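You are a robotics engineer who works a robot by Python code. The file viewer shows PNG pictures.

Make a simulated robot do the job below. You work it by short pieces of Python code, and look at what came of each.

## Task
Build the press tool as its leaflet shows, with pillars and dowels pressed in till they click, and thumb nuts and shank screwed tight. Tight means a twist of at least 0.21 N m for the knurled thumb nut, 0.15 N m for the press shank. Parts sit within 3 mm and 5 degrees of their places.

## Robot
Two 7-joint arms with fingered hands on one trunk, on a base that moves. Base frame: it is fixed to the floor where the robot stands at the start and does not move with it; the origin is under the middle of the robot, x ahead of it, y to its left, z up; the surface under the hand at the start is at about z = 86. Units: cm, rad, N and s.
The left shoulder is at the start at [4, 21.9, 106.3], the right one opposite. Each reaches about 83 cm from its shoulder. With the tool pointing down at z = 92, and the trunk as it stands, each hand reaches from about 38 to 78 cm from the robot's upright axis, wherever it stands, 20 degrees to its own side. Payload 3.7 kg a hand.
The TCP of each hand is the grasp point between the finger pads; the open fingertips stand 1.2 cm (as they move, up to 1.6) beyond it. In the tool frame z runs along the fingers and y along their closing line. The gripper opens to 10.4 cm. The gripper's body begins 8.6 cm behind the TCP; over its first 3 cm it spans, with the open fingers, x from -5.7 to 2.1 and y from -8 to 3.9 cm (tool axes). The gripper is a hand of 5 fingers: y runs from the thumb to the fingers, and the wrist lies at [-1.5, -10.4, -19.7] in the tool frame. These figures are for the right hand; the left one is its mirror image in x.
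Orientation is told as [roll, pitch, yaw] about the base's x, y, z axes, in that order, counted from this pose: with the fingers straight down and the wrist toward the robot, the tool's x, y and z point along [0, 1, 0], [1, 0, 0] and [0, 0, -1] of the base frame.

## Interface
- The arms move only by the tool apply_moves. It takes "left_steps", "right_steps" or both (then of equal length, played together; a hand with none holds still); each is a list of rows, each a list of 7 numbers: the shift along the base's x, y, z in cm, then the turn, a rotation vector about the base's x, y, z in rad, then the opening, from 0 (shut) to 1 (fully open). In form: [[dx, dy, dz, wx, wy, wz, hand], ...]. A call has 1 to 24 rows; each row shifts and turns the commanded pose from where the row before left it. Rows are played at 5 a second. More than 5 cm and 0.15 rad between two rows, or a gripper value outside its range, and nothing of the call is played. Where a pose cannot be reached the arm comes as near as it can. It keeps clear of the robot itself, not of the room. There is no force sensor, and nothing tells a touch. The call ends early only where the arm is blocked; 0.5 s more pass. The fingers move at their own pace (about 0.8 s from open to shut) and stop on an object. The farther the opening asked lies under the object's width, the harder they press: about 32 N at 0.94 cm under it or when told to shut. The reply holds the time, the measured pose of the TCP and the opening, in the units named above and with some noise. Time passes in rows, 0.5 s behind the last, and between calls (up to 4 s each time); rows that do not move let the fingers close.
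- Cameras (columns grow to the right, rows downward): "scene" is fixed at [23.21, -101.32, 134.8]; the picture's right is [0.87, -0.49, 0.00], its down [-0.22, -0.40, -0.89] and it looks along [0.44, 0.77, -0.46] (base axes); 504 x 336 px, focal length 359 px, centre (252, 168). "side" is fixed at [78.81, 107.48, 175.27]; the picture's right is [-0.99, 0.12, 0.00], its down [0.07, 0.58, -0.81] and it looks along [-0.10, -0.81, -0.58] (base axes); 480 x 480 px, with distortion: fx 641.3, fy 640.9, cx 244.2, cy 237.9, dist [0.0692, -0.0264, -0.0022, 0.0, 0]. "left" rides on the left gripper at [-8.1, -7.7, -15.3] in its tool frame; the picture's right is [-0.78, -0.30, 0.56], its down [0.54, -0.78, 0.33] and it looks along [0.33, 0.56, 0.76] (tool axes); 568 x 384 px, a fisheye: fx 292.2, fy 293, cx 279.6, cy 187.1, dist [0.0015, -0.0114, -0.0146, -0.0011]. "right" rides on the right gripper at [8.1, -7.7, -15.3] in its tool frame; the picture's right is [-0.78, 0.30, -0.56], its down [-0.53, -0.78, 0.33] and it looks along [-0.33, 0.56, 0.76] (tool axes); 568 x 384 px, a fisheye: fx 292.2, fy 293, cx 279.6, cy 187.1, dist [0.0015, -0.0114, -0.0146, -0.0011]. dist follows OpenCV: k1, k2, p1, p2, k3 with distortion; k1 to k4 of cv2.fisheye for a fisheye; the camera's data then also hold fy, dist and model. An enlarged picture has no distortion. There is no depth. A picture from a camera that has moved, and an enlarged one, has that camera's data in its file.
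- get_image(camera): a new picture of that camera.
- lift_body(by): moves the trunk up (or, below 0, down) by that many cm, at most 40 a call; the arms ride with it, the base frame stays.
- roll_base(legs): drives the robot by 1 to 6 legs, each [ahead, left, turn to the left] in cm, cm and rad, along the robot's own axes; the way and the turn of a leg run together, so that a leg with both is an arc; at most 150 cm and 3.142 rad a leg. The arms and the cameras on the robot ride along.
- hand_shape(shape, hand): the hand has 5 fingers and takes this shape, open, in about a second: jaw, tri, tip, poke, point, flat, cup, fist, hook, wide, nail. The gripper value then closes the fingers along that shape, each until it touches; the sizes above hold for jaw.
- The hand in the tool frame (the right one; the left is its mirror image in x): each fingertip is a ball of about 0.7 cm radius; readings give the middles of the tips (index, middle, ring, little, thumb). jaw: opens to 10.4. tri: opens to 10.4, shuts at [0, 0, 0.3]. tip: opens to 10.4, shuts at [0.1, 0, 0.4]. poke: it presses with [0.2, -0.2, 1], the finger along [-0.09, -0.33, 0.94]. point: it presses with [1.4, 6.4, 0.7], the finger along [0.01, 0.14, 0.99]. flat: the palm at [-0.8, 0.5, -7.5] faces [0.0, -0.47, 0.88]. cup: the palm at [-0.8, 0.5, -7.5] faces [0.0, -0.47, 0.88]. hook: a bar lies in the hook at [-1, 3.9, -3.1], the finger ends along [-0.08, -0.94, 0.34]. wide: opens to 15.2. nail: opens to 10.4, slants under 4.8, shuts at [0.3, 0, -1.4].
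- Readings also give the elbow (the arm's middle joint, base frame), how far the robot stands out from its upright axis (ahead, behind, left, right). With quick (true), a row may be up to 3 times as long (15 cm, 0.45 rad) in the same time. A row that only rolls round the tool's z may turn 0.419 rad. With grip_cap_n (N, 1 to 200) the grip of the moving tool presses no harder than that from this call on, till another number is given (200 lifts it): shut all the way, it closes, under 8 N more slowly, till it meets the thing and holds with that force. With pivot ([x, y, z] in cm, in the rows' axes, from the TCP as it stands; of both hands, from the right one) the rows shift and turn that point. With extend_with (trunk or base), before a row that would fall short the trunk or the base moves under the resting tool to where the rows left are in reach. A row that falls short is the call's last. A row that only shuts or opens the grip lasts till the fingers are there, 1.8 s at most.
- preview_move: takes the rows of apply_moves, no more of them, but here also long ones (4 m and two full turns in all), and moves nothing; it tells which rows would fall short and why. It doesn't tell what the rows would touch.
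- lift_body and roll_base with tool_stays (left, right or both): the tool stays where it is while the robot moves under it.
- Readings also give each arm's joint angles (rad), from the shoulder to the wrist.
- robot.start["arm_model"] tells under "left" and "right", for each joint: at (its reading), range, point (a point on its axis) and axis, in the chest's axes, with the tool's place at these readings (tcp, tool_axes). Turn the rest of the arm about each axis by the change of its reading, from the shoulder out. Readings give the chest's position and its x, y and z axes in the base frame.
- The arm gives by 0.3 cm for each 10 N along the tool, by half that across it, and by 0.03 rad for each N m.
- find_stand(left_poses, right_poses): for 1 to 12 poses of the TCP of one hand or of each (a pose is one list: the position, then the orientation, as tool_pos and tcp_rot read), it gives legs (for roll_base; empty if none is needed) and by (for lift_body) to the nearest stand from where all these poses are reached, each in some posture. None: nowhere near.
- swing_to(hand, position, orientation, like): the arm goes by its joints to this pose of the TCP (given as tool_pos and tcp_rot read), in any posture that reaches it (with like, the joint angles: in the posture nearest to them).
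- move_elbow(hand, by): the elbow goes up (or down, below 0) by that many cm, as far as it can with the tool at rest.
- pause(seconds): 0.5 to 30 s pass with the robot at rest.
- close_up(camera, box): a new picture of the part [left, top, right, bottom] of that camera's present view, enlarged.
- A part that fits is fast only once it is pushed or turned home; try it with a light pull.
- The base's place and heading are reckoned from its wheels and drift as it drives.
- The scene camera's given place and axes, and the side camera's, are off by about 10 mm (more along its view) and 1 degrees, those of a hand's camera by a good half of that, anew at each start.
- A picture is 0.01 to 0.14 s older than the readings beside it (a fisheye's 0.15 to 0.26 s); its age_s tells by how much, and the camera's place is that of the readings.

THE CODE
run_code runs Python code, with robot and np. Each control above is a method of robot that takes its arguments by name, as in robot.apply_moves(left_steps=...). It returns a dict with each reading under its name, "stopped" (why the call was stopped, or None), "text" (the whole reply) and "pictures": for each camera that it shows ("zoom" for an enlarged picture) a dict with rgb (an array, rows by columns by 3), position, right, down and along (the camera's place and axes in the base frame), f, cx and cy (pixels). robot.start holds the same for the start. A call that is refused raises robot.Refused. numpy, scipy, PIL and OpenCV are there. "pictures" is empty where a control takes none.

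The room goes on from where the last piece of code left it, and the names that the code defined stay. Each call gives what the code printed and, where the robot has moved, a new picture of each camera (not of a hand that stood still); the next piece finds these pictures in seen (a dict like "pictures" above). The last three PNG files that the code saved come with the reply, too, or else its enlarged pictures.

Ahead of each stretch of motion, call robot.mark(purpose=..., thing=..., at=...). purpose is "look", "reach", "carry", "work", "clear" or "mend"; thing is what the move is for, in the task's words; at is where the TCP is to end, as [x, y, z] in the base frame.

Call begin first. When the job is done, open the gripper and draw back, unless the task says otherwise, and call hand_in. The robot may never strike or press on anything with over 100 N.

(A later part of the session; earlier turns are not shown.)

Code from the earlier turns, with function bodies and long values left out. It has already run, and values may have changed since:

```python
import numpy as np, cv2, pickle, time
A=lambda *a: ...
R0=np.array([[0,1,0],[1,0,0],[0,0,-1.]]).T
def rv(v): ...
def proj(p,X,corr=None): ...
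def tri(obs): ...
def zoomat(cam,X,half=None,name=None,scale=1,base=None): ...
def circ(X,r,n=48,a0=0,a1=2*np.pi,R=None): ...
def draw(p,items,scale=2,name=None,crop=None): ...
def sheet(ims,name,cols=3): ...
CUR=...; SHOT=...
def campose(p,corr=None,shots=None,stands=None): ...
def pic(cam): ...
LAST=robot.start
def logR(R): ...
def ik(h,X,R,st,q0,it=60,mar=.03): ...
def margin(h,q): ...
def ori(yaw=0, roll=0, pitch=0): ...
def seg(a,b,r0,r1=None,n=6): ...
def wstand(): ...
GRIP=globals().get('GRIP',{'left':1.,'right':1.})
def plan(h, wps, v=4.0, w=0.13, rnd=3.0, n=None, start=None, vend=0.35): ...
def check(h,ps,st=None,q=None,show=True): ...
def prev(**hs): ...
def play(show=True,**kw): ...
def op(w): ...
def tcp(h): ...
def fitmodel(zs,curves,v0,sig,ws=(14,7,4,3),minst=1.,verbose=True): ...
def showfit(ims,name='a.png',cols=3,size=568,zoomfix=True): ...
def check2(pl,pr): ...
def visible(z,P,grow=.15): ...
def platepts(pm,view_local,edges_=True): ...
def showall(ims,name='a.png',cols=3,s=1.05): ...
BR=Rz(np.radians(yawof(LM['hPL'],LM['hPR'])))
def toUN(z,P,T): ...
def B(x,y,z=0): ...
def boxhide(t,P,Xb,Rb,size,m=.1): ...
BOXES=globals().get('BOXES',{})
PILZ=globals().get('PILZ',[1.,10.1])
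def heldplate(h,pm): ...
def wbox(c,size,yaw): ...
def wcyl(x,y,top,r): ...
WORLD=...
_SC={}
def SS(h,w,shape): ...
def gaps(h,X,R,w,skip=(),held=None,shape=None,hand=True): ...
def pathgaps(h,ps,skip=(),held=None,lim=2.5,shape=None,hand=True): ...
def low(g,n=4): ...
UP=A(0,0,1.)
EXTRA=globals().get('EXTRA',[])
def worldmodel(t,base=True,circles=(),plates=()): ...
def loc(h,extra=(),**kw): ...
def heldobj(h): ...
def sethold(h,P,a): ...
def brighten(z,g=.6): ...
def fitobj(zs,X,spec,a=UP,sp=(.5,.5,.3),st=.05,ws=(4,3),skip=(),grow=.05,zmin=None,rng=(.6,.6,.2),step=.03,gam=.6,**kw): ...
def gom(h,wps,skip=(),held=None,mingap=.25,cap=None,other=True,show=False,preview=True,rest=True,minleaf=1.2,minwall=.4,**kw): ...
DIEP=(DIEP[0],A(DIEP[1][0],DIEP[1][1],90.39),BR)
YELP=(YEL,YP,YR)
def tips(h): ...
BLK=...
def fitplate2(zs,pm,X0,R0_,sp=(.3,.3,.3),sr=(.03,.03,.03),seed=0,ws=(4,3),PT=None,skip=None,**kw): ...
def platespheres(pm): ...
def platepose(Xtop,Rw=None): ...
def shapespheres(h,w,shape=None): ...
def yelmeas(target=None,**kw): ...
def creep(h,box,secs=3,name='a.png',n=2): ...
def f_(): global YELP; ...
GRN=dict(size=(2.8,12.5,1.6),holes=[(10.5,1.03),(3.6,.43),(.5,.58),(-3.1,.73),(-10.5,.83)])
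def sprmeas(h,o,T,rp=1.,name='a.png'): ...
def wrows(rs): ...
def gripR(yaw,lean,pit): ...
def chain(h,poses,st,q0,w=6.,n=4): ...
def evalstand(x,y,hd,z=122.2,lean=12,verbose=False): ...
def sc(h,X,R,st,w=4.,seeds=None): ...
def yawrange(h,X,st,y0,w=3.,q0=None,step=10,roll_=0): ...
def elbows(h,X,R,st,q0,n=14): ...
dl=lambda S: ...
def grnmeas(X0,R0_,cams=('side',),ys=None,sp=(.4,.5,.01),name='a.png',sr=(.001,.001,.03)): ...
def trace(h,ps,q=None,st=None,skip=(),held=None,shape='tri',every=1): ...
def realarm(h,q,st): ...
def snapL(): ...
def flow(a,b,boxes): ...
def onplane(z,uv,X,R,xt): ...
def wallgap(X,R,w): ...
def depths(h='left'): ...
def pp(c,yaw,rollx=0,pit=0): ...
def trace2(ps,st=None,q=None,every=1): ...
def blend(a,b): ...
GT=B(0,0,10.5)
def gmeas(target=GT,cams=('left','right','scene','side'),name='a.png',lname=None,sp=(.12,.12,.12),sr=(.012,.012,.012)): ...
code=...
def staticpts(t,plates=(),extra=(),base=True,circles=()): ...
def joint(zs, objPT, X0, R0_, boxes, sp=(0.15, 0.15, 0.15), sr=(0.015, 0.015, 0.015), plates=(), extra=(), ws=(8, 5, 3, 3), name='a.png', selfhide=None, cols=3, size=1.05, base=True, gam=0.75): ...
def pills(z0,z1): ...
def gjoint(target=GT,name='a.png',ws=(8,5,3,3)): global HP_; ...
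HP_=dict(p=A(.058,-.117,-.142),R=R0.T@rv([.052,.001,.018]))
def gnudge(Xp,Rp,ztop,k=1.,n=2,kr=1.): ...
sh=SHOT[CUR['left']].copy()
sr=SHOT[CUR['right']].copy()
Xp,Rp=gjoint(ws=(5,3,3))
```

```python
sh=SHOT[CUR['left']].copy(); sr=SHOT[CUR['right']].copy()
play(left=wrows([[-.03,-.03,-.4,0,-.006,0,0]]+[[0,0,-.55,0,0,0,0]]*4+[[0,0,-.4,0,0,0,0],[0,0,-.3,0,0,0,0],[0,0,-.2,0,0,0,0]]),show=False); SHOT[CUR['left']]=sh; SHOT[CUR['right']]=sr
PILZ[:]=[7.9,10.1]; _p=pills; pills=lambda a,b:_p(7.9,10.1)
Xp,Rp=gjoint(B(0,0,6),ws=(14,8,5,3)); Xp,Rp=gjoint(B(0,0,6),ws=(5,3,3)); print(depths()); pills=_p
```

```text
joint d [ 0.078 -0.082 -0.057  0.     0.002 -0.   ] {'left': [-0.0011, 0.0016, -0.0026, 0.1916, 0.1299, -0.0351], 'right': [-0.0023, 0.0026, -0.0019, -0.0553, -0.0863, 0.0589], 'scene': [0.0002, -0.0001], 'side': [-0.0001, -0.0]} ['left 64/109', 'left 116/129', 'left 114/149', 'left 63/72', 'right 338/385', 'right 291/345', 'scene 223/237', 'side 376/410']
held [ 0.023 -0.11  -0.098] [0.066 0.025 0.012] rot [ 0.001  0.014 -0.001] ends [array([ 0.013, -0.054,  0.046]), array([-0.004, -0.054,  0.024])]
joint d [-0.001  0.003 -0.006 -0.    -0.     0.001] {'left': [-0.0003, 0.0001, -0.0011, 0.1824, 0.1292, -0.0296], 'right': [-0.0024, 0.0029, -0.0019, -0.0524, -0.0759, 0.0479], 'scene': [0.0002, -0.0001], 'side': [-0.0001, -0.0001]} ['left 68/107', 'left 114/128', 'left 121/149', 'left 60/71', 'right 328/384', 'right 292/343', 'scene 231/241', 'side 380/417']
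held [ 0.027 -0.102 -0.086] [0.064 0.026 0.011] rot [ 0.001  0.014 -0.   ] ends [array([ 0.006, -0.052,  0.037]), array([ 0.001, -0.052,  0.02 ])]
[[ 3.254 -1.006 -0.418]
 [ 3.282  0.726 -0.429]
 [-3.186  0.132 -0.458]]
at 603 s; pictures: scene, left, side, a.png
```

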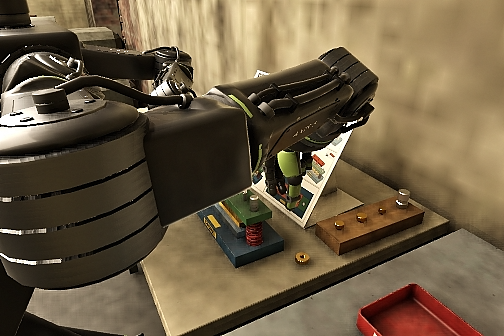

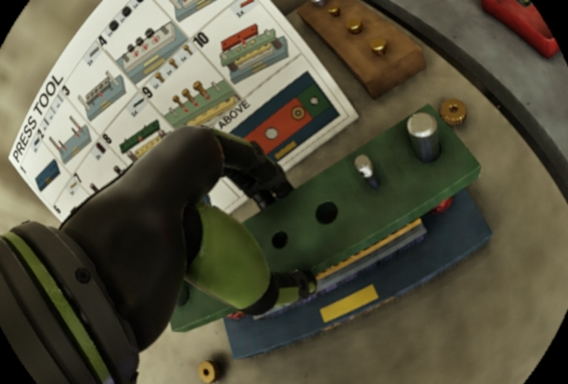

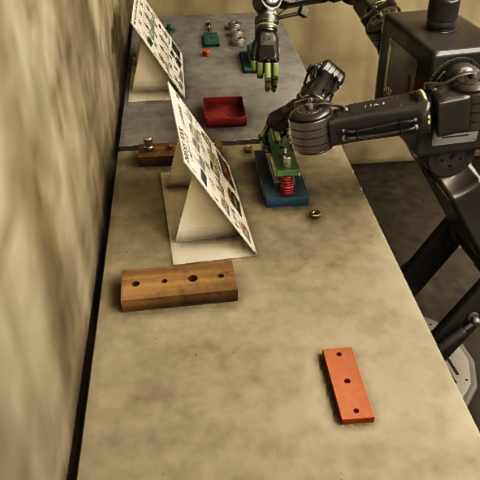

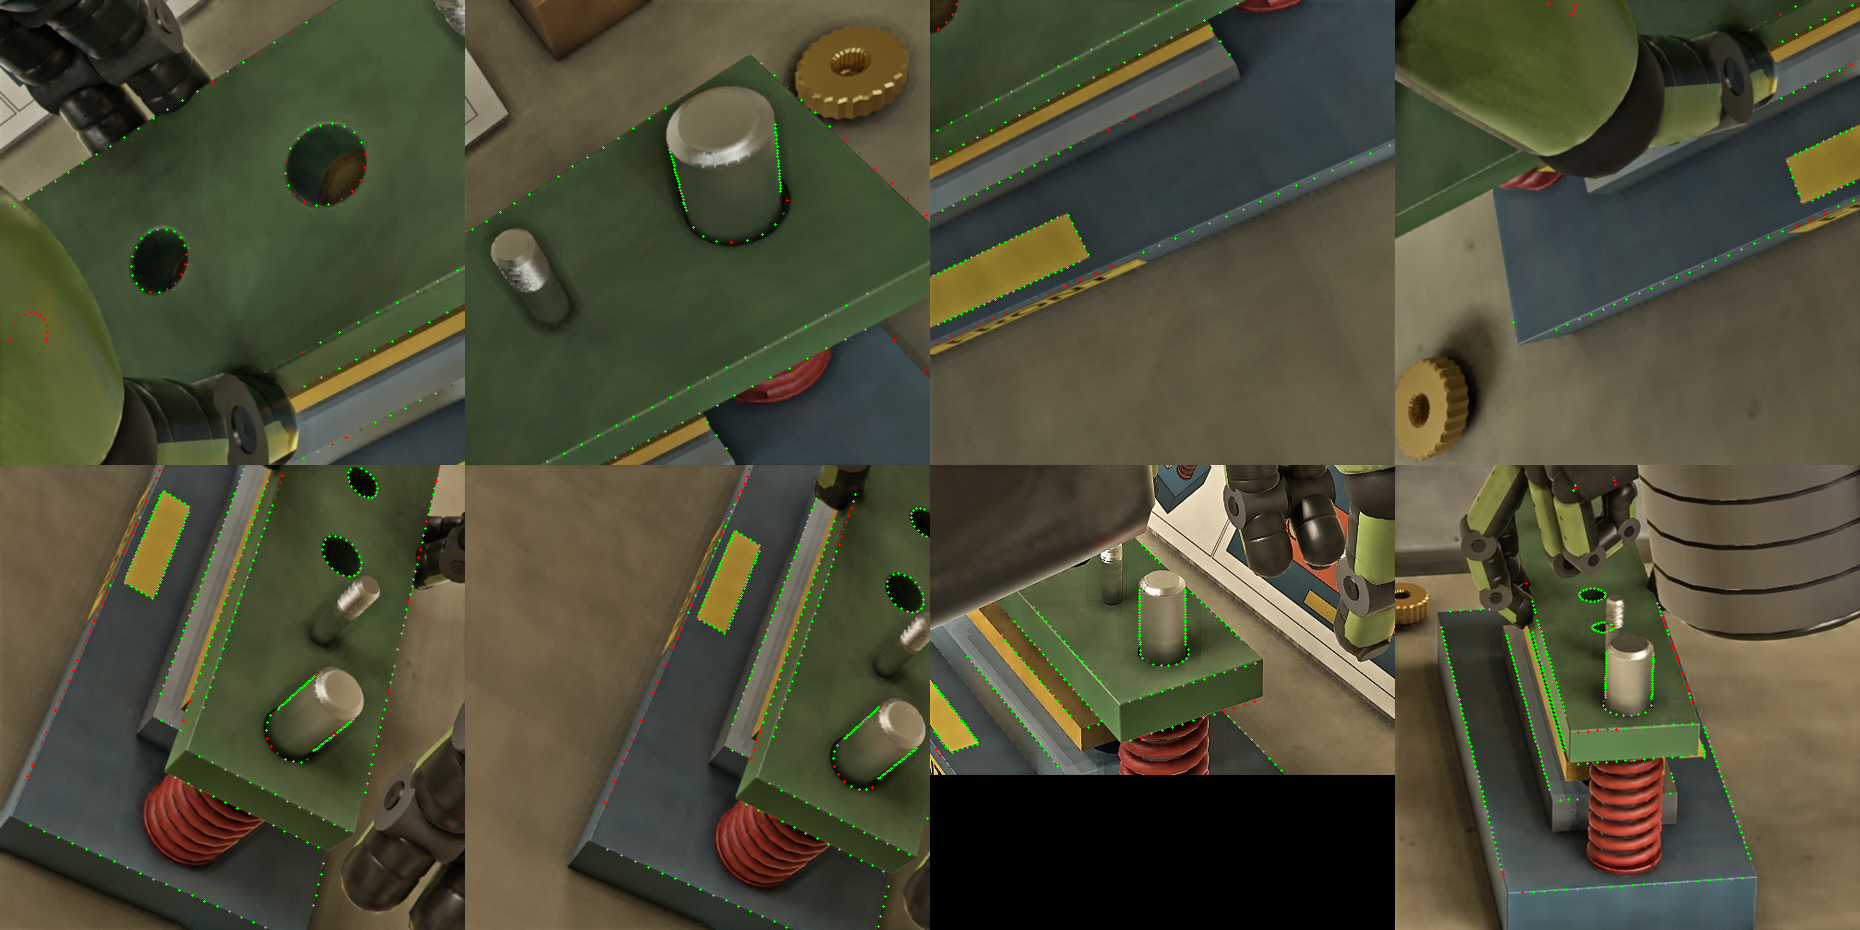

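```python
GRNP=(GRN,B(0,0,7.6),BR)
WORLD['green']=wbox(B(0,0,7.6),(2.77,12.6,1.6),-1.19); WORLD['studL']=wcyl(*B(0,6.6,10.6),.4); WORLD['studR']=wcyl(*B(0,-6.6,10.6),.4); BOXES['green']=(B(0,0,7.6),BR,GRN['size'])
PU=dict(M=A(68.9,-56.8,90.6),L=A(74.9,-57.0,90.6),S=A(80.87,-57.22,90.6)); PR_=dict(S=.75,M=.9,L=1.05); SHK=A(86.875,-57.5,93.19)
ims=[]
for c,X,half in(('scene',PU['M']+A(3,0,-.7),None),('scene',PU['S']+A(3,0,.5),None),('left',PU['L'],40),('side',PU['S']+A(3,0,0),None)):
    z=zoomat(c,X,half); ims.append(draw(brighten(z,.8),[('loop',circ(PU[k],PR_[k])) for k in PU]+[('loop',circ(A(*PU[k][:2],89.2),PR_[k]),(255,0,0)) for k in PU],900/max(z['rgb'].shape)))
sheet(ims,'a.png',2)
```

```text
at 603 s; pictures: a.png
```

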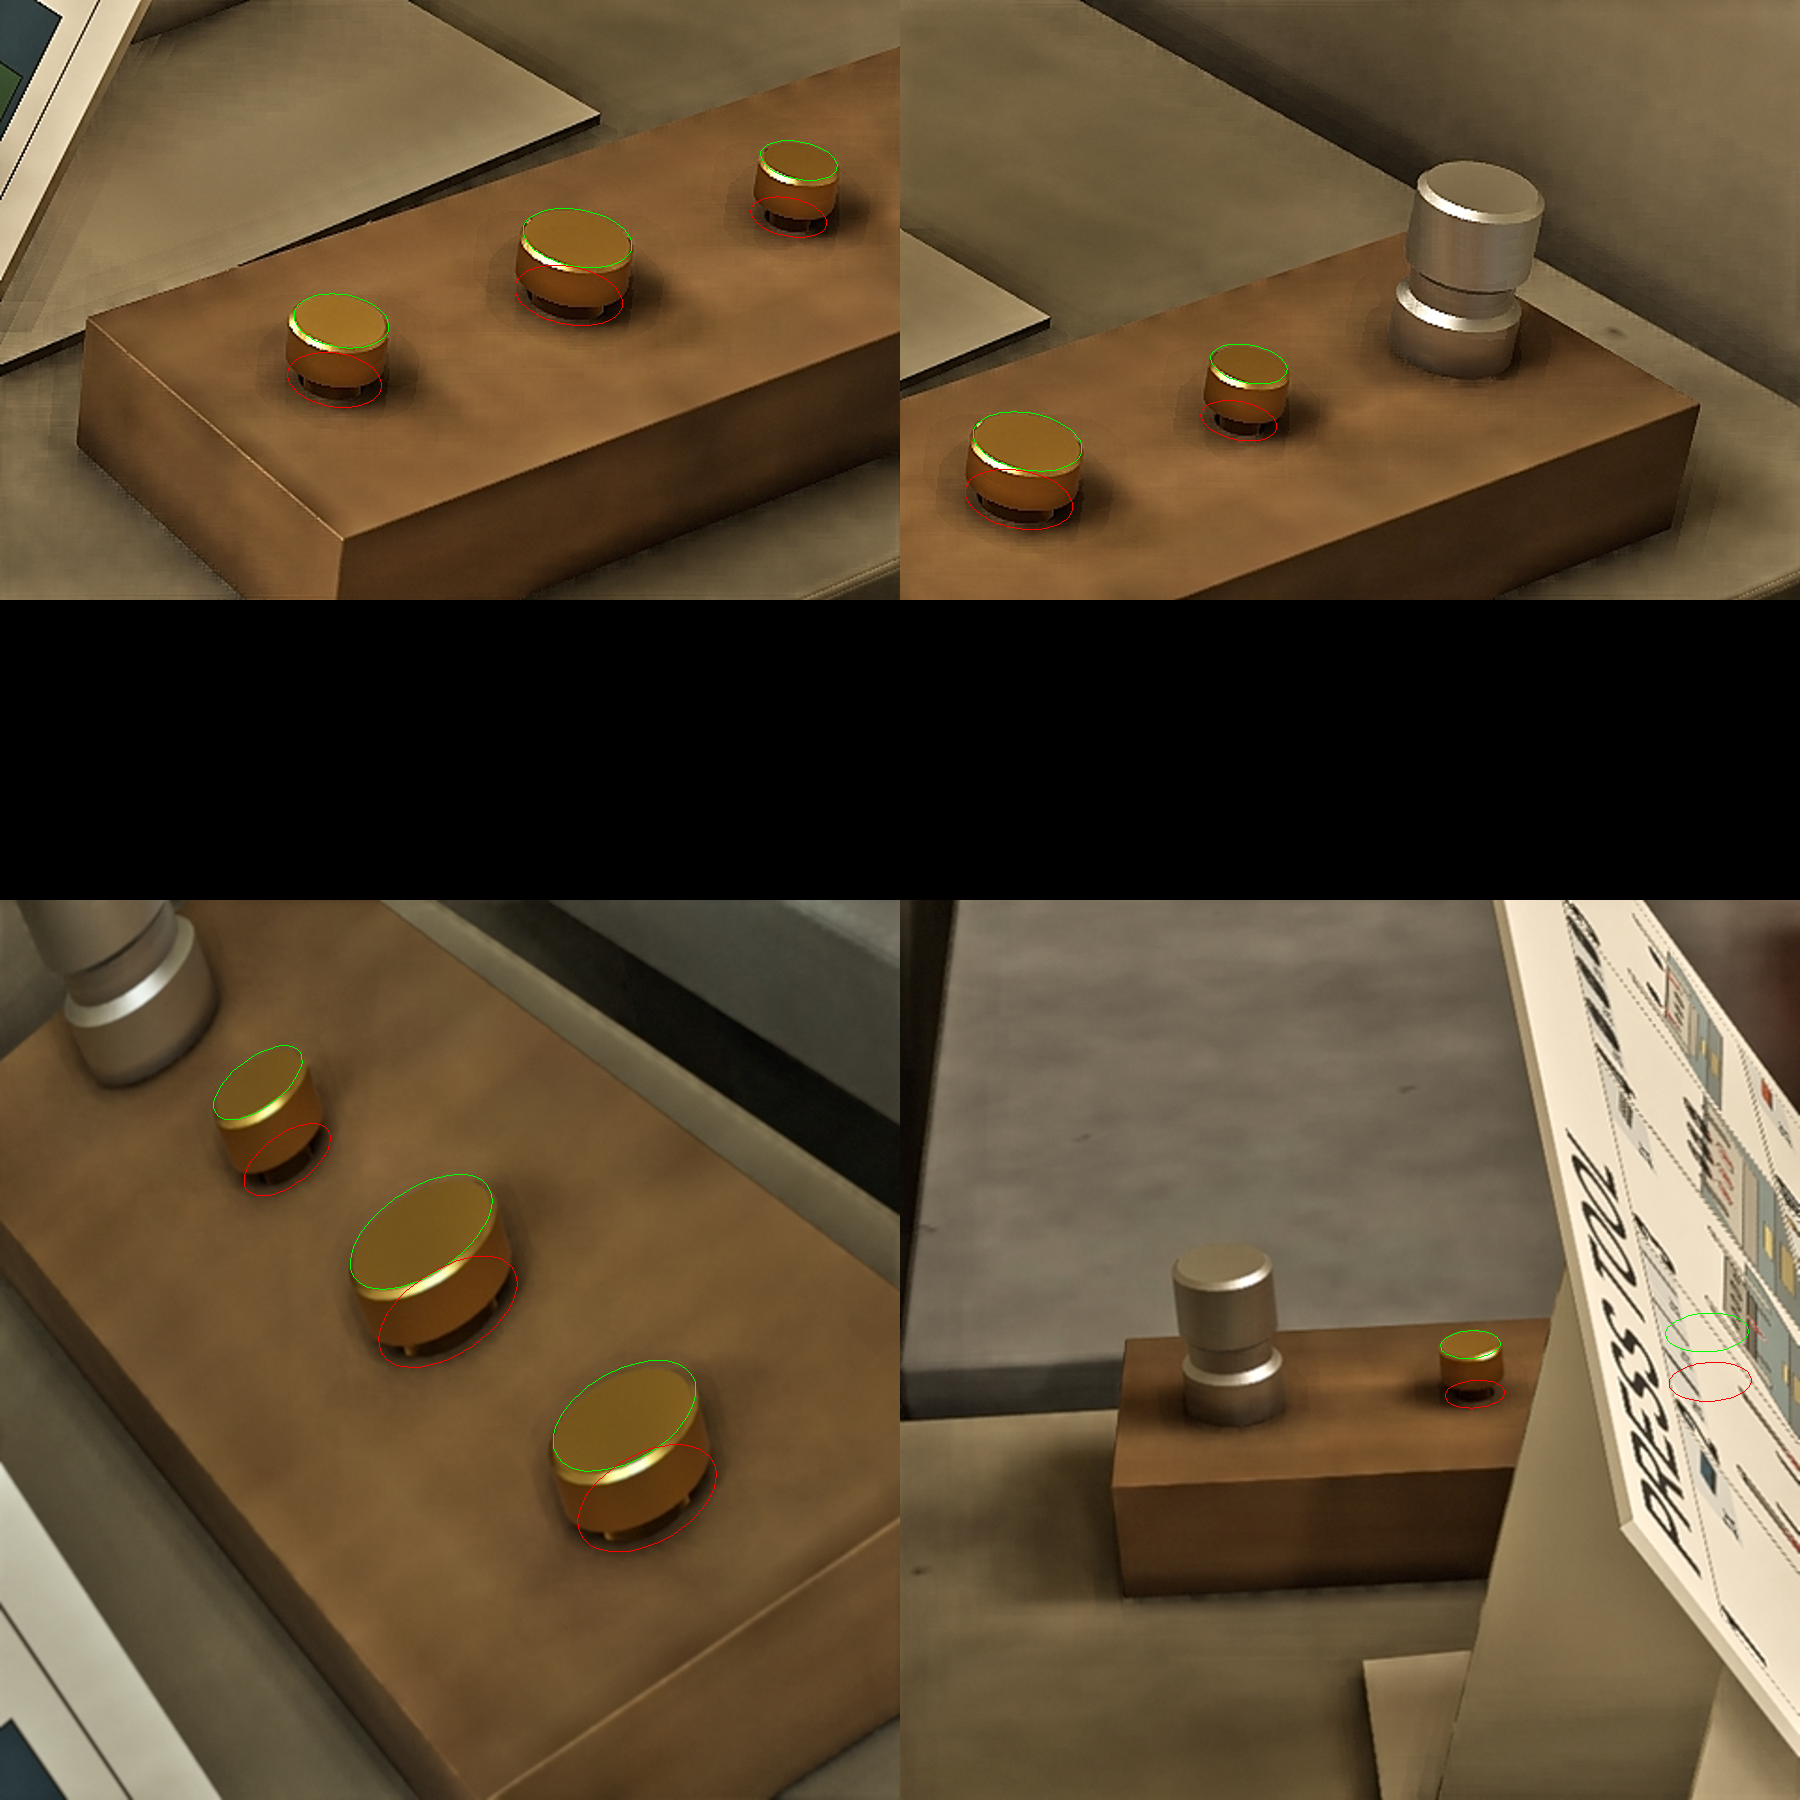

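```python
X,R=tcp('right'); print(LAST['right_fingertips'])
zs=[zoomat('scene',X+A(0,0,3),45),zoomat('side',X+A(0,0,3)),zoomat('right',X+R@A(0,1,-2),75)]
S=SS('right',3.1,'tri')
def grid(z,xt):
    it=[]
    for y in np.arange(-4,6.1,1): it.append(('line',A([X+R@A(xt,y,zz) for zz in np.linspace(-6,1,8)]),(255,255,0) if y==0 else (0,160,255)))
    for zz in np.arange(-6,1.1,1): it.append(('line',A([X+R@A(xt,y,zz) for y in np.linspace(-4,6,8)]),(255,255,0) if zz==0 else (0,160,255)))
    return it
sheet([draw(zs[0],grid(zs[0],1.65),1.8),draw(zs[2],grid(zs[2],1.65),1.6)],'a.png',2)
```

```text
[[0.85, 2.33, 0.39], [-0.91, 2.33, 0.47], [-2.46, -0.7, -5.57], [-3.7, -0.81, -6.21], [-0.01, -2.32, 0.23]]
at 603 s; pictures: a.png
```

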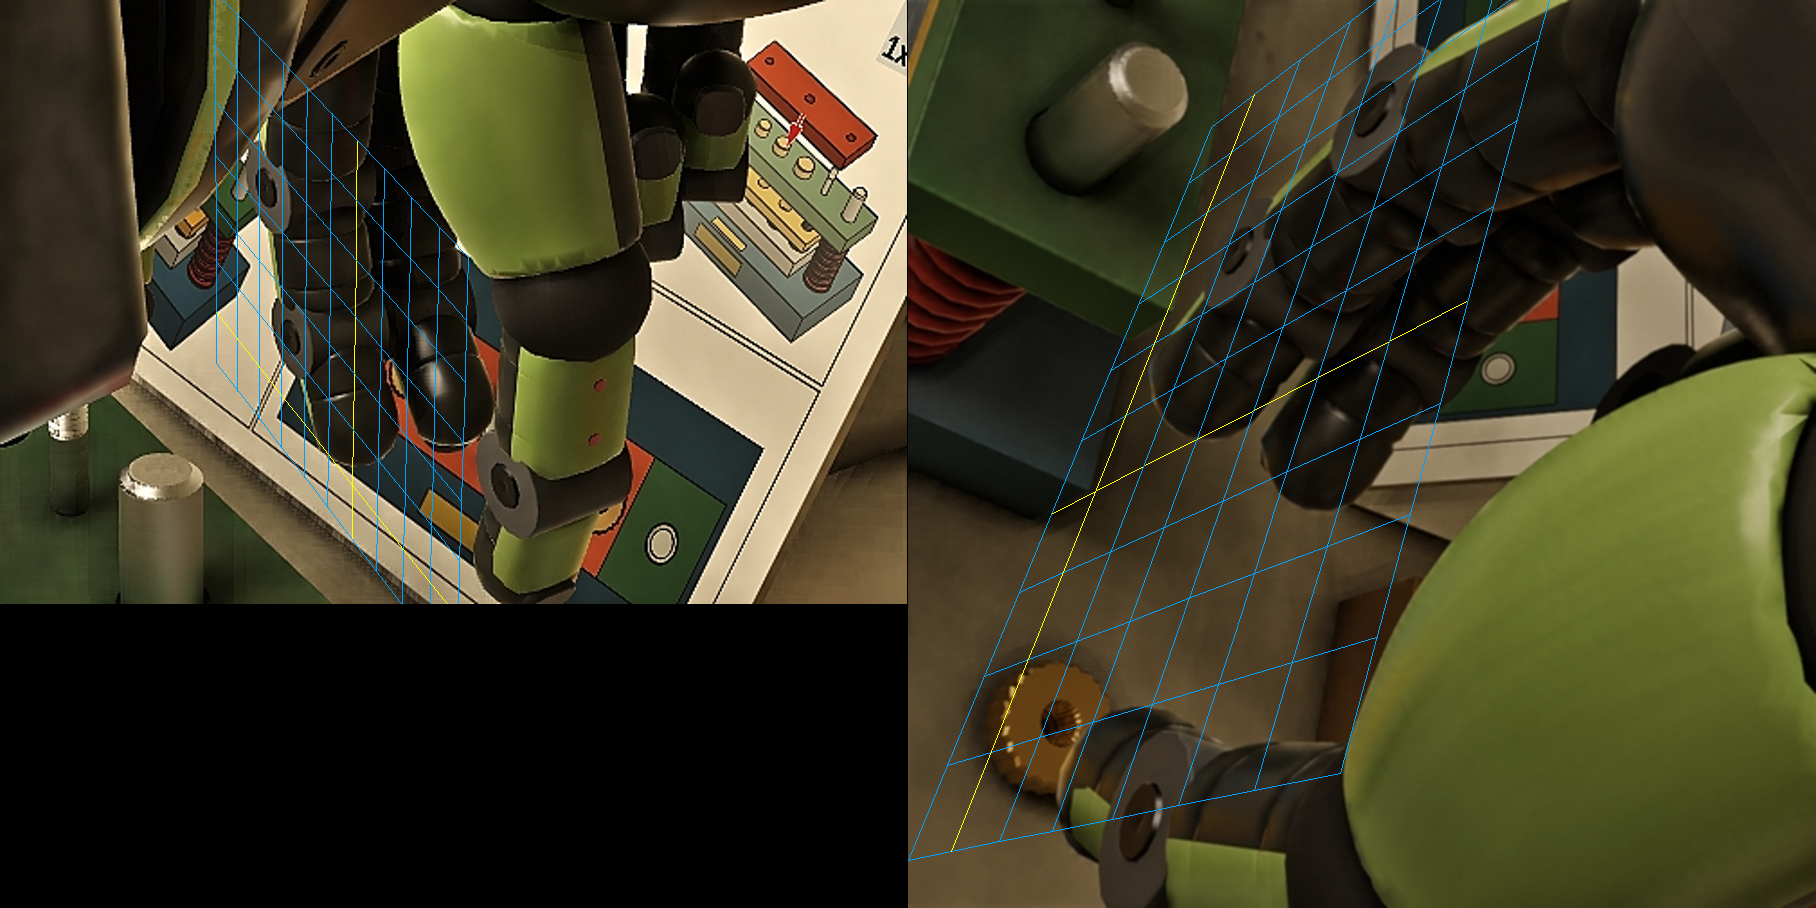

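```python
for nm,a,b in(('pip',(267,187),(1375-908,108)),('dip',(290,335),(1240-908,250)),('thumb ip',(505,487),(1140-908,822))):
    Q,e=tri([(zs[0],A(a)/1.8),(zs[2],A(b)/1.6)]); print(nm,(Q-X)@R,e)
code='''
_ss1=globals().get('_ss1') or shapespheres
def shapespheres(h,w,shape=None):
    shape=shape or LAST[h+'_shape']
    if shape!='tri': return _ss1(h,w,shape)
    k=w/2+.7; S=[]
    for x,xk,xm in[(.88,.95,1.15),(-.88,-.95,-1.15)]:
        dip=(x,k+.95,-.95); pip=(xk,2.2+.85*k,-3.7); S+=[seg((x,k,.4),dip,.68,.78,3),seg(dip,pip,.78,.88,3),seg(pip,(xm,2.9,-8.6),.88,1.0,5)]
    for x,xk,dz in[(-2.5,-2.9,0),(-3.7,-4.6,-.5)]:
        S+=[seg((xk,2.6,-8.8),(xk*.97,2.0,-4.2+dz),.9,.9,4),seg((xk*.97,2.0,-4.2+dz),(x*1.05,-.2,-4.4+dz),.85,.8,3),seg((x*1.05,-.2,-4.4+dz),(x,-.7,-5.9+dz),.8,.7,2)]
    S+=[seg((0,-k,.3),(0,-k-.7,-1.6),.7,.92,3),seg((0,-k-.7,-1.6),(0,-2.5-.55*k,-4.4),.88,1.1,3),seg((0,-2.5-.55*k,-4.4),(0.,-4.4-.2*k,-8.5),1.2,1.8,4)]
    for x in(0.2,-1.8,-3.6): S.append(seg((x,1.7,-10.2),(x*.6-.4,-4.3,-12.6),2.,2.8,4))
    S+=[seg((-1.5,-5,-12.8),(-1.5,-7.1,-15.3),3.6,4.2,2),A([[8.1,-7.7,-15.3,2.5],[5,-7.7,-15.3,2.5]])]
    S=np.vstack(S)
    if h=='left': S[:,0]*=-1
    return S
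'''
open('lib20.py','w').write(code); exec(code); _SC.clear()
st=wstand(); print(st); PY=dict(S=3.6,M=.5,L=-3.1); PR_=dict(S=.8,M=.95,L=1.1); PSH=dict(S=.4,M=.55,L=.7)
q0=A(LAST['right_joint angles'])
for k in 'SML':
    for j in 'SML':
        WORLD.pop('p'+j,None)
        if j!=k: WORLD['p'+j]=wcyl(*B(0,PY[j],8.6),PR_[j])
    o=[]; q=q0
    for yw in range(60,201,15):
        Xg=B(0,PY[k],8.75); R_=ori(yw); q,e=ik('right',Xg,R_,st,q); q2,e2=ik('right',Xg+4.5*UP,R_,st,q); g=gaps('right',Xg,R_,2*PR_[k]+.6,('green',)); kk=min(g,key=g.get)
        o.append('%d:%s %.1f m%.2f%s'%(yw,kk,g[kk],min(margin('right',q).min(),margin('right',q2).min()),'!' if max(e,e2)>.05 else ''))
    print(k,' | '.join(o))
for j in 'SML': WORLD.pop('p'+j,None)
for k in 'SML': print(k,[(yw,round(float(sc('right',PU[k]-.25*UP,ori(yw),st,3)),1),low(gaps('right',PU[k]-.25*UP,ori(yw),2*PR_[k]+1.,('blockB','punch'+k)),1)) for yw in(40,55,70,85)])
```

```text
pip [ 1.746  3.501 -3.593] [0.025, 0.025]
dip [ 1.562  2.903 -1.158] [0.01, 0.01]
thumb ip [ 0.746 -3.503 -1.755] [0.026, 0.026]
[ 17.4   -28.113 121.62    0.067]
S 60:studL -0.6 m0.09 | 75:studL -0.9 m0.19 | 90:pM -0.3 m0.29 | 105:studL -1.0 m0.40 | 120:studL -0.5 m0.50 | 135:studL 0.2 m0.39 | 150:studL 0.7 m0.26 | 165:studL 1.2 m0.12 | 180:pM 1.2 m0.03 | 195:pM 0.7 m0.03
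M 60:pS -0.5 m0.09 | 75:pS -0.4 m0.18 | 90:pS -0.2 m0.29 | 105:pS -0.5 m0.39 | 120:pS -0.5 m0.48 | 135:pS -0.1 m0.36 | 150:pS 0.4 m0.22 | 165:pS 1.0 m0.09 | 180:pS 1.5 m0.03 | 195:pL 1.0 m0.03
L 60:pM -0.3 m0.09 | 75:pM -0.3 m0.20 | 90:studR -0.6 m0.30 | 105:pM -0.3 m0.39 | 120:pM -0.3 m0.47 | 135:pM 0.1 m0.32 | 150:pM 0.7 m0.18 | 165:pM 1.3 m0.05 | 180:pM 1.9 m0.03 | 195:studR 1.6 m0.03
S [(40, 6.1, {'shank': 1.06}), (55, 7.9, {'shank': 0.95}), (70, 5.0, {'shank': 1.0}), (85, -9.0, {'shank': 1.23})]
M [(40, 3.5, {'punchL': 1.66}), (55, 2.9, {'punchL': 2.38}), (70, 2.5, {'leaf': 2.52}), (85, 2.5, {'leaf': 2.58})]
L [(40, 5.1, {'punchS': 1.9}), (55, 4.6, {'punchS': 2.68}), (70, 4.2, {'bench': 3.27}), (85, 4.1, {'bench': 3.27})]
at 603 s; pictures: none, as the robot has not moved
```

```python
code=code.replace("dip=(x,k+.95,-.95); pip=(xk,2.2+.85*k,-3.7);","dip=(x,k+.65,-1.15) if x>0 else (x,k+1.35,-.65); pip=(xk,2.+.68*k,-3.6) if x>0 else (xk,2.9+.76*k,-3.35);").replace("seg((0,-k,.3),(0,-k-.7,-1.6),.7,.92,3),seg((0,-k-.7,-1.6),(0,-2.5-.55*k,-4.4)","seg((0,-k,.3),(0,-k-1.1,-1.7),.7,.92,3),seg((0,-k-1.1,-1.7),(0,-2.7-.6*k,-4.4)")
open('lib20.py','w').write(code); exec(code); _SC.clear()
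done=''
for k in 'LMS':
    for j in done: WORLD['p'+j]=wcyl(*B(0,PY[j],8.6),PR_[j])
    o=[]
    for yw in range(105,181,15):
        g=gaps('right',B(0,PY[k],8.75),ori(yw),2*PR_[k]+.5,('green',)); kk=min(g,key=g.get); o.append('%d:%s %.1f'%(yw,kk,g[kk]))
    print(k,' | '.join(o)); done+=k
for j in 'SML': WORLD.pop('p'+j,None)
for k in 'SML': WORLD['punch'+k]=wcyl(*PU[k],PR_[k])
X,R=tcp('left')
ps=[(X,R,0.),(X,R,op(6.4)),(X+A(0,0,.1),R,op(6.5))]; GRIP['left']=op(6.5)
RL=ori(-75); p2=plan('left',[(X+A(0,0,2),None,op(6.6),1.),(X+A(0,1.5,6.5),None,op(6.6)),(A(53,-17,104),RL,op(6.6))],start=(ps[-1][0],R),rnd=3); GRIP['left']=0.
pl=ps+p2[1:]; n=len(pl)-1
Rg=ori(55); pr=plan('right',[(A(62,-59.5,101),ori(66),op(3.4)),(PU['L']+A(-1.5,-.3,5),Rg,op(3.4)),(PU['L']+A(0,0,1.7)-Rg@A(0,-.2,0),Rg,op(3.4),1.2)],n=n,rnd=4)
check('left',pl); pathgaps('left',pl[2:]); check('right',pr); pathgaps('right',pr); check2(pl,pr); print(prev(left=pl,right=pr))
# what the left camera would see from its parking place
Xc=pl[-1][0]+RL@A(-8.1,-7.7,-15.3); d=(B(0,0,8)-Xc)@RL; d/=np.linalg.norm(d); print(Xc,np.degrees(np.arccos(d@A(.33,.56,.76))),d@A(-.78,-.3,.56),d@A(.54,-.78,.33))
```

```text
L 105:studR -0.3 | 120:studR 0.5 | 135:studR 1.3 | 150:studR 2.0 | 165:studR 2.5 | 180:studR 2.2
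M 105:pL 0.1 | 120:pL 0.4 | 135:pL 0.9 | 150:pL 1.4 | 165:pL 1.8 | 180:pL 1.5
S 105:studL -1.0 | 120:studL -0.4 | 135:studL 0.2 | 150:studL 0.7 | 165:studL 1.2 | 180:pM 1.2
left 17 rows {'leaf': (10.53, 1), 'wall': (39.41, 8), 'chest': (5.37, 0), 'armz': (110.39, 0), '-err': (-0.01, 4), 'jm': (0.19, 6)} q [ 1.497  0.923 -1.41   2.173  1.682 -1.042 -0.148] elb [ 38.826  19.621 120.416]
gaps left {'green': (0.35, 0.3), 'studL': (1.75, 0)}
right 17 rows {'leaf': (4.0, 15), 'wall': (16.69, 17), 'chest': (15.14, 17), 'armz': (106.11, 17), '-err': (-0.01, 16), 'jm': (0.5, 0)} q [ 0.996  0.945 -0.958  1.284  1.653 -1.1   -0.759] elb [ 41.718 -73.09  111.914]
gaps right {'punchL': (1.08, 17), 'blockB': (2.02, 17)}
arm-arm (9.0, 0)
preview: ['every row is in reach']
True
[ 43.183 -11.659 119.3  ] 24.412655338904838 0.07595146908172125 -0.41555963650173067
at 603 s; pictures: scene, side
```

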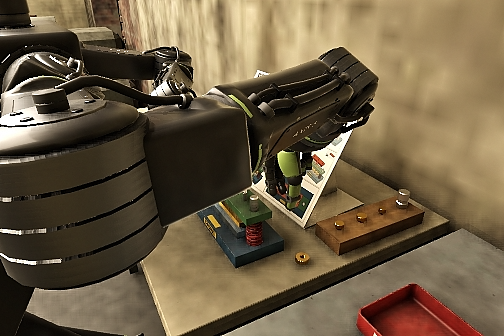

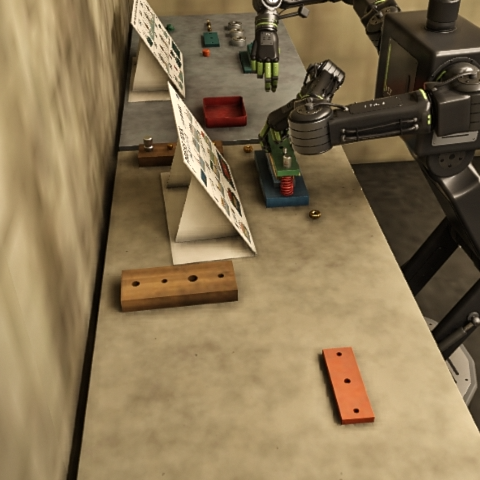

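```python
robot.mark(purpose='reach',thing='large brass punch',at=[74.9,-57.0,90.3])
play(left=pl,right=pr,show=False)
def pspec(k,bot=False): 
    r=PR_[k]; s=[('all',0,r-.12),('near',-.13,r,65),('near',-1.,r,55),('sil',-.95,-.15,r)]
    return s+([('sil',-4.3,-1.3,PSH[k]),('near',-4.5,PSH[k],50)] if bot else [])
SHKS=[('far',0,1.1,80),('sil',-1.8,-.2,1.25),('sil',-3.9,-3.1,1.25),('near',-4.,1.25,50)]
def blockfeat(skip=''): return [BLK]+[(PU[k],pspec(k)[:1]) for k in PU if k not in skip and 'punch'+k in WORLD]
loc('left',plates=[DIEP,YELP,GRNP],name='c.png')
loc('right',plates=[DIEP,YELP,GRNP],extra=blockfeat('L'))
zs=[zoomat(c,PU['L']) for c in('right','scene')]
P,a,ims=fitobj(zs,PU['L'],pspec('L'),sp=(.2,.2,.05),st=.03,skip=('punchL',),rng=(.3,.3,.06)); showfit(ims,size=500); X,R=tcp('right'); print(P,P-PU['L'],(P-X)@R)
```

```text
located left d [ 0.345 -0.005 -0.065] [ 0.     0.    -0.005] good 389/454 tcp [ 52.838 -17.231 103.75 ]
located right d [ 0.191 -0.068 -0.192] [0.008 0.    0.002] good 99/187 tcp [ 75.047 -56.747  92.36 ]
fit [ 74.916 -56.971  90.627  -0.043   0.017] ['right 45/83', 'scene 51/62']
[ 74.916 -56.971  90.627] [0.016 0.029 0.027] [-0.029 -0.267  1.731]
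at 608 s; pictures: scene, right, left, side, c.png, b.png, a.png
```

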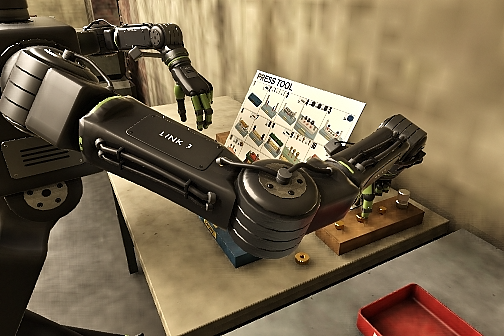

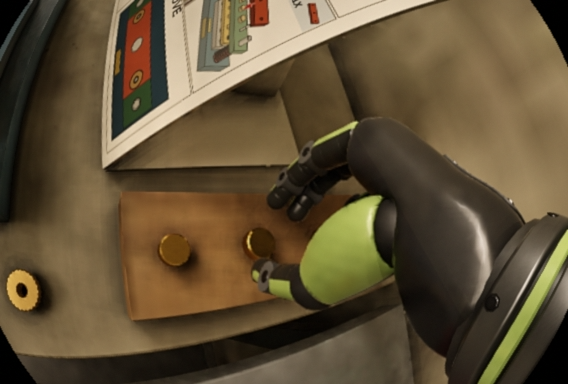

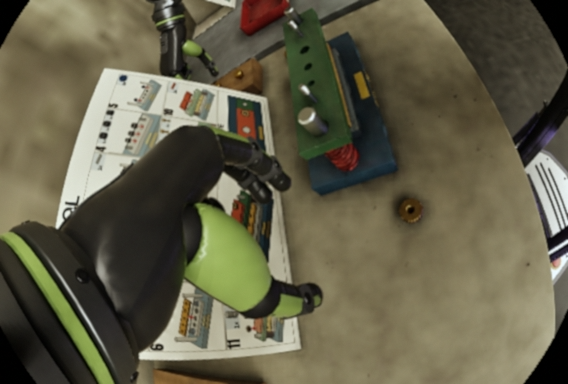

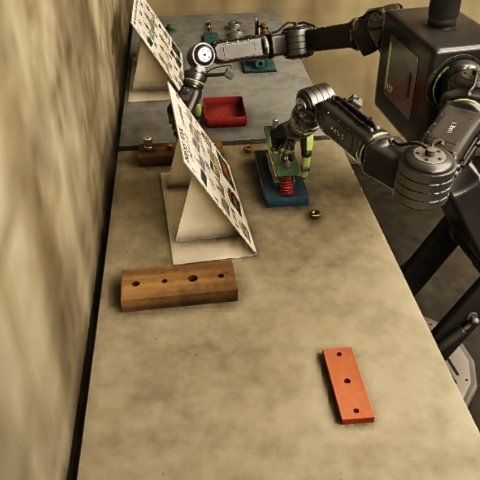

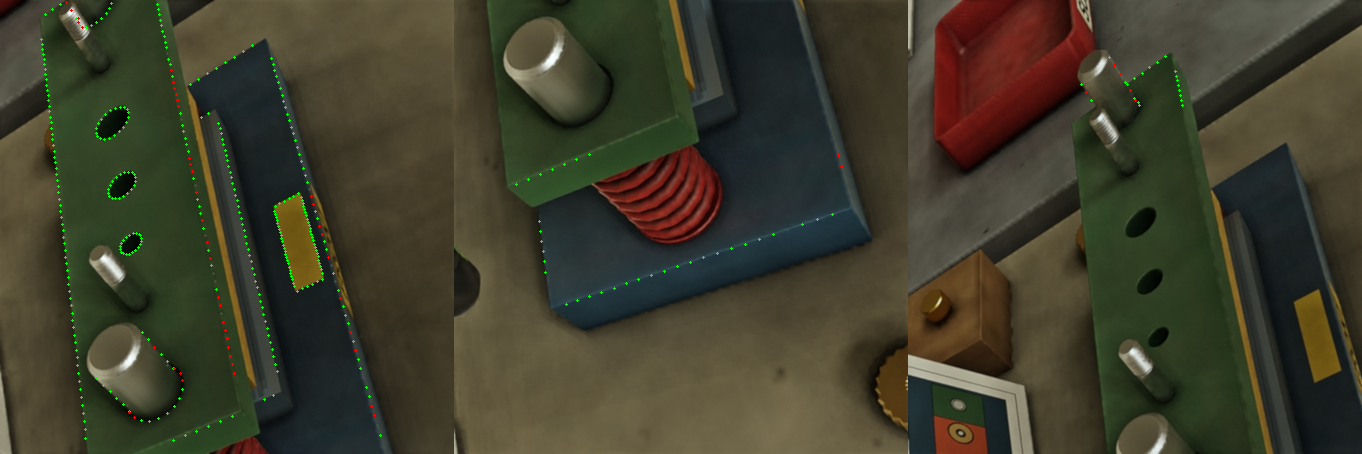

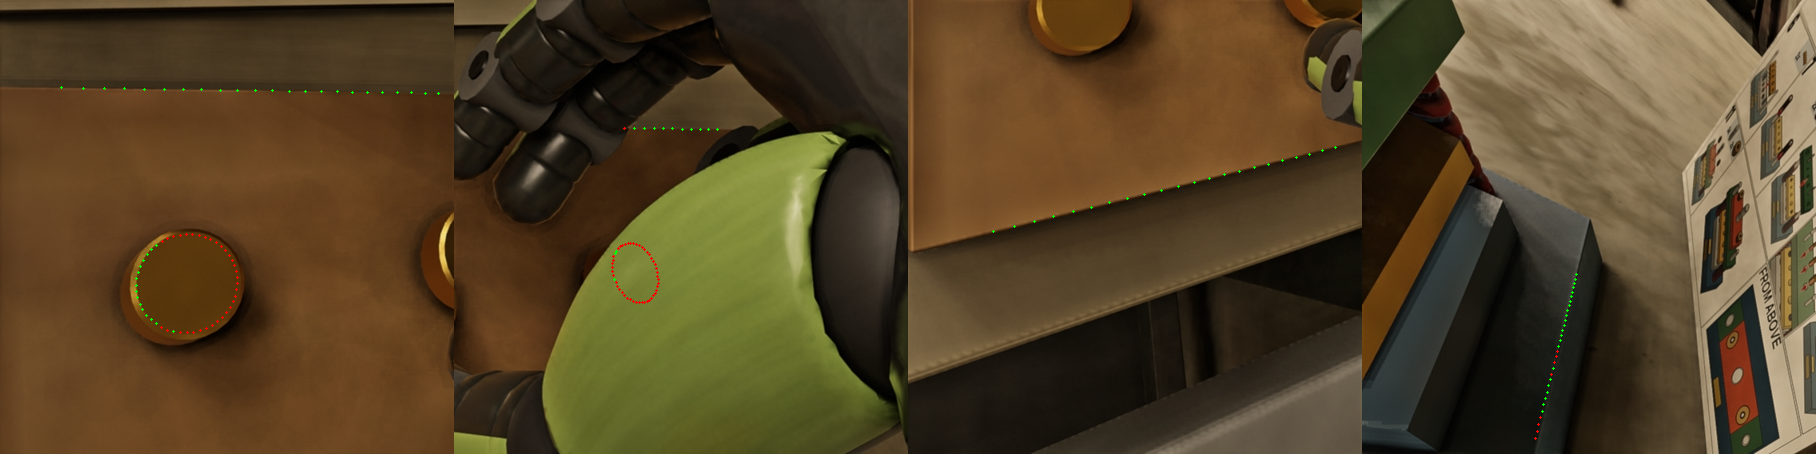

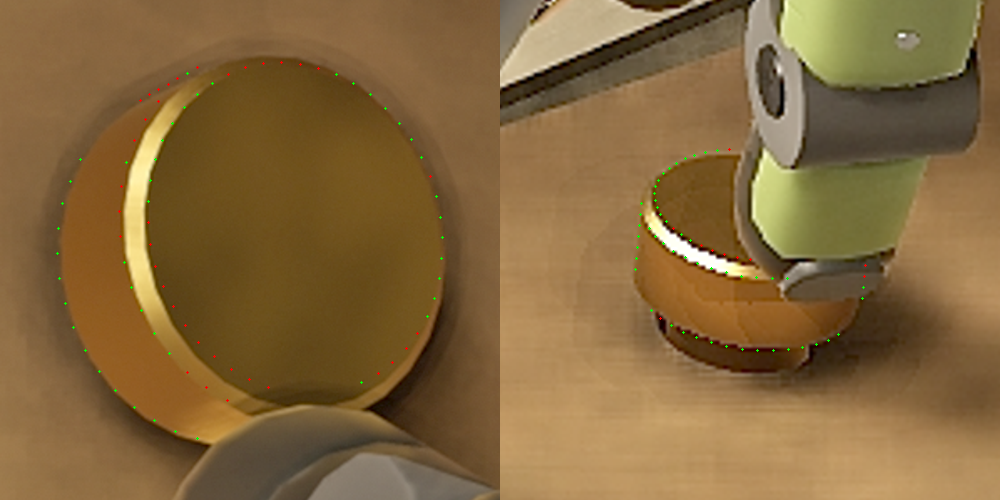

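```python
PR_=dict(S=.82,M=.97,L=1.12)
def pspec(k,bot=False): 
    r=PR_[k]; s=[('far',0,r-.1,85),('near',0,r-.1,70),('near',-.11,r,60),('near',-1.,r,55),('sil',-.95,-.15,r)]
    return s+([('sil',-4.3,-1.3,PSH[k]),('near',-4.5,PSH[k],50)] if bot else [])
def grabpunch(k,P,Rg,cap=7,ty=-.2,w=None):
    w=w or 2*PR_[k]+1.; Xg=A(P[0],P[1],89.99)-Rg@A(0,ty,.36); ps=plan('right',[(Xg,Rg,op(w),1.)],rnd=0); pathgaps('right',ps,lim=1.5); sh=SHOT[CUR['right']].copy()
    play(right=ps+[ps[-1],(ps[-1][0],ps[-1][1],0.)],grip_cap_n=cap,show=False,hold=1); SHOT[CUR['right']]=sh; print('w',LAST['right_grip_width'],LAST['right_fingertips'])
    loc('right',base=False,extra=[BLK],name=None)
    zs=[zoomat(c,P) for c in('right','scene')]
    P2,a,ims=fitobj(zs,P,pspec(k),sp=(.2,.2,.05),st=.03,skip=('punch'+k,),rng=(.3,.3,.06)); showfit(ims,size=500); print('moved',P2-P,'tilt',a[:2]); sethold('right',P2,a); print('tips',tips('right')-P2)
    return P2,a
P2,a=grabpunch('L',A(74.91,-56.98,90.6),Rg)
```

```text
gaps right {'blockB': (0.07, 3), 'punchL': (0.28, 3)}
w 1.22 [[0.89, 1.17, 0.48], [-0.91, 1.17, 0.32], [-2.49, -0.66, -6.17], [-3.61, -0.78, -6.86], [0.06, -1.8, 0.34]]
located right d [ 0.001  0.018 -0.04 ] [-0.    -0.005  0.001] good 42/45 tcp [ 75.071 -56.776  90.417]
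fit [ 74.925 -56.933  90.554   0.003   0.04 ] ['right 37/63', 'scene 32/35']
moved [ 0.015  0.047 -0.046] tilt [0.003 0.04 ]
held {'p': array([ 0.028, -0.212, -0.138]), 'a': array([ 0.011,  0.038, -0.999])}
tips [[ 0.09   1.625 -0.621]
 [ 1.565  0.596 -0.444]
 [-0.93  -1.285 -0.484]]
at 610 s; pictures: scene, right, side, a.png
```

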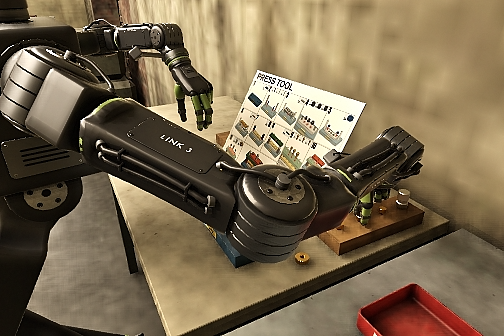

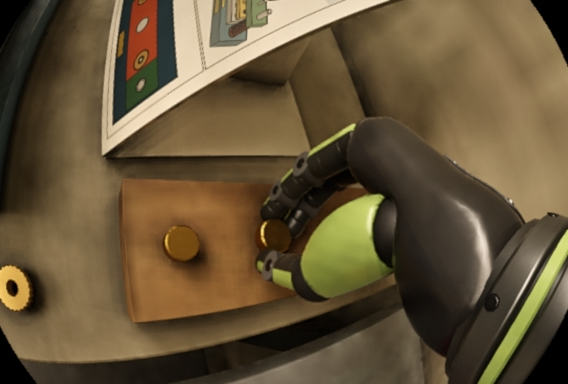

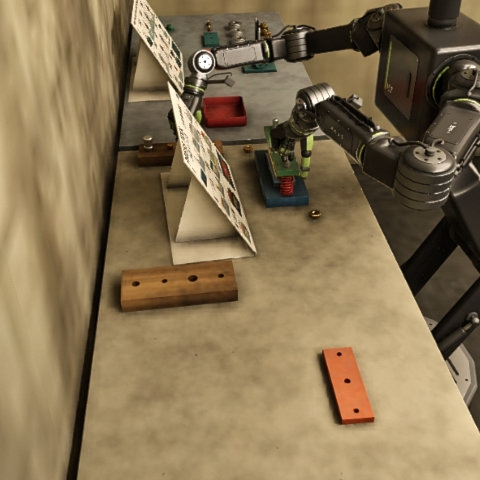

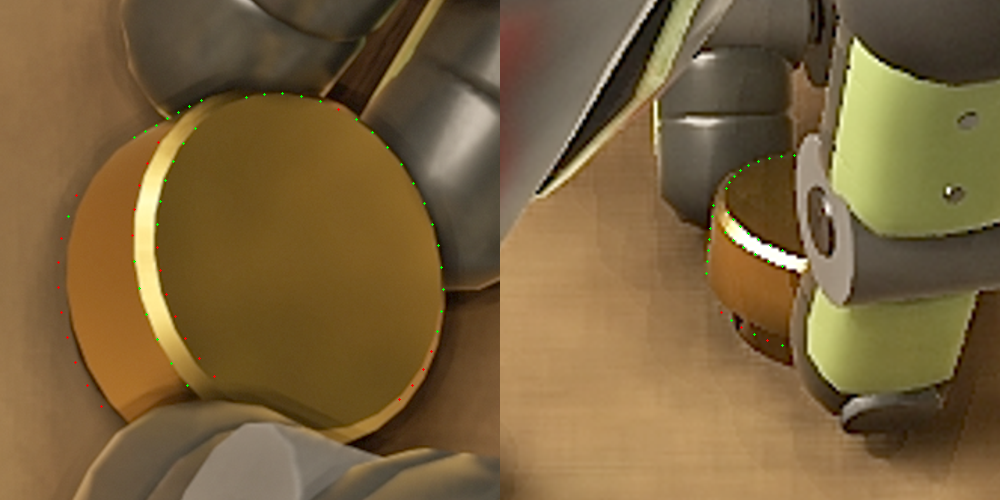

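```python
robot.mark(purpose='carry',thing='large brass punch',at=[*map(float,B(0,-3.1,8.7))])
X,R=tcp('right'); sh=SHOT[CUR['right']].copy(); WORLD.pop('punchL')
gom('right',[(X+A(0,0,1),None,None,.5),(X+A(0,0,4.6),None,None,1.)],rnd=0,skip=('blockB',)); SHOT[CUR['right']]=sh
loc('right',base=False,extra=blockfeat(),name=None)
P,a=heldobj('right'); zs=[zoomat(c,P-2*UP,48 if c=='right' else None) for c in('right','scene')]
P2,a,ims=fitobj(zs,P,pspec('L',True),sp=(.15,.15,.15),st=.03,rng=(.2,.2,.2)); showfit(ims,size=750); sethold('right',P2,a); print('tips',tips('right')-P2,LAST['right_grip_width'])
```

```text
right 6 rows {'leaf': (3.75, 6), 'wall': (16.72, 2), 'chest': (14.92, 0), 'armz': (105.12, 0), '-err': (-0.01, 5), 'jm': (0.87, 6)} q [ 1.019  0.955 -0.938  1.303  1.644 -1.133 -0.739] elb [ 41.665 -73.117 113.228]
gaps right {}
arm-arm (32.2, 0)
preview: ['every row is in reach']
at [ 74.756 -56.807  94.871] want [ 75.071 -56.776  95.017] q [1.014, 0.963, -0.927, 1.323, 1.637, -1.141, -0.726] w 1.29
located right d [0.105 0.062 0.001] [-0.005 -0.006 -0.001] good 86/101 tcp [ 74.862 -56.744  94.87 ]
fit [ 74.712 -56.972  95.08   -0.015   0.011] ['right 47/114', 'scene 44/77']
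held {'p': array([-0.01 , -0.272, -0.209]), 'a': array([ 0.005, -0.   , -1.   ])}
tips [[ 0.13   1.9   -0.634]
 [ 1.517  0.516 -0.597]
 [-0.834 -1.172 -0.559]] 1.29
at 613 s; pictures: scene, right, side, a.png
```

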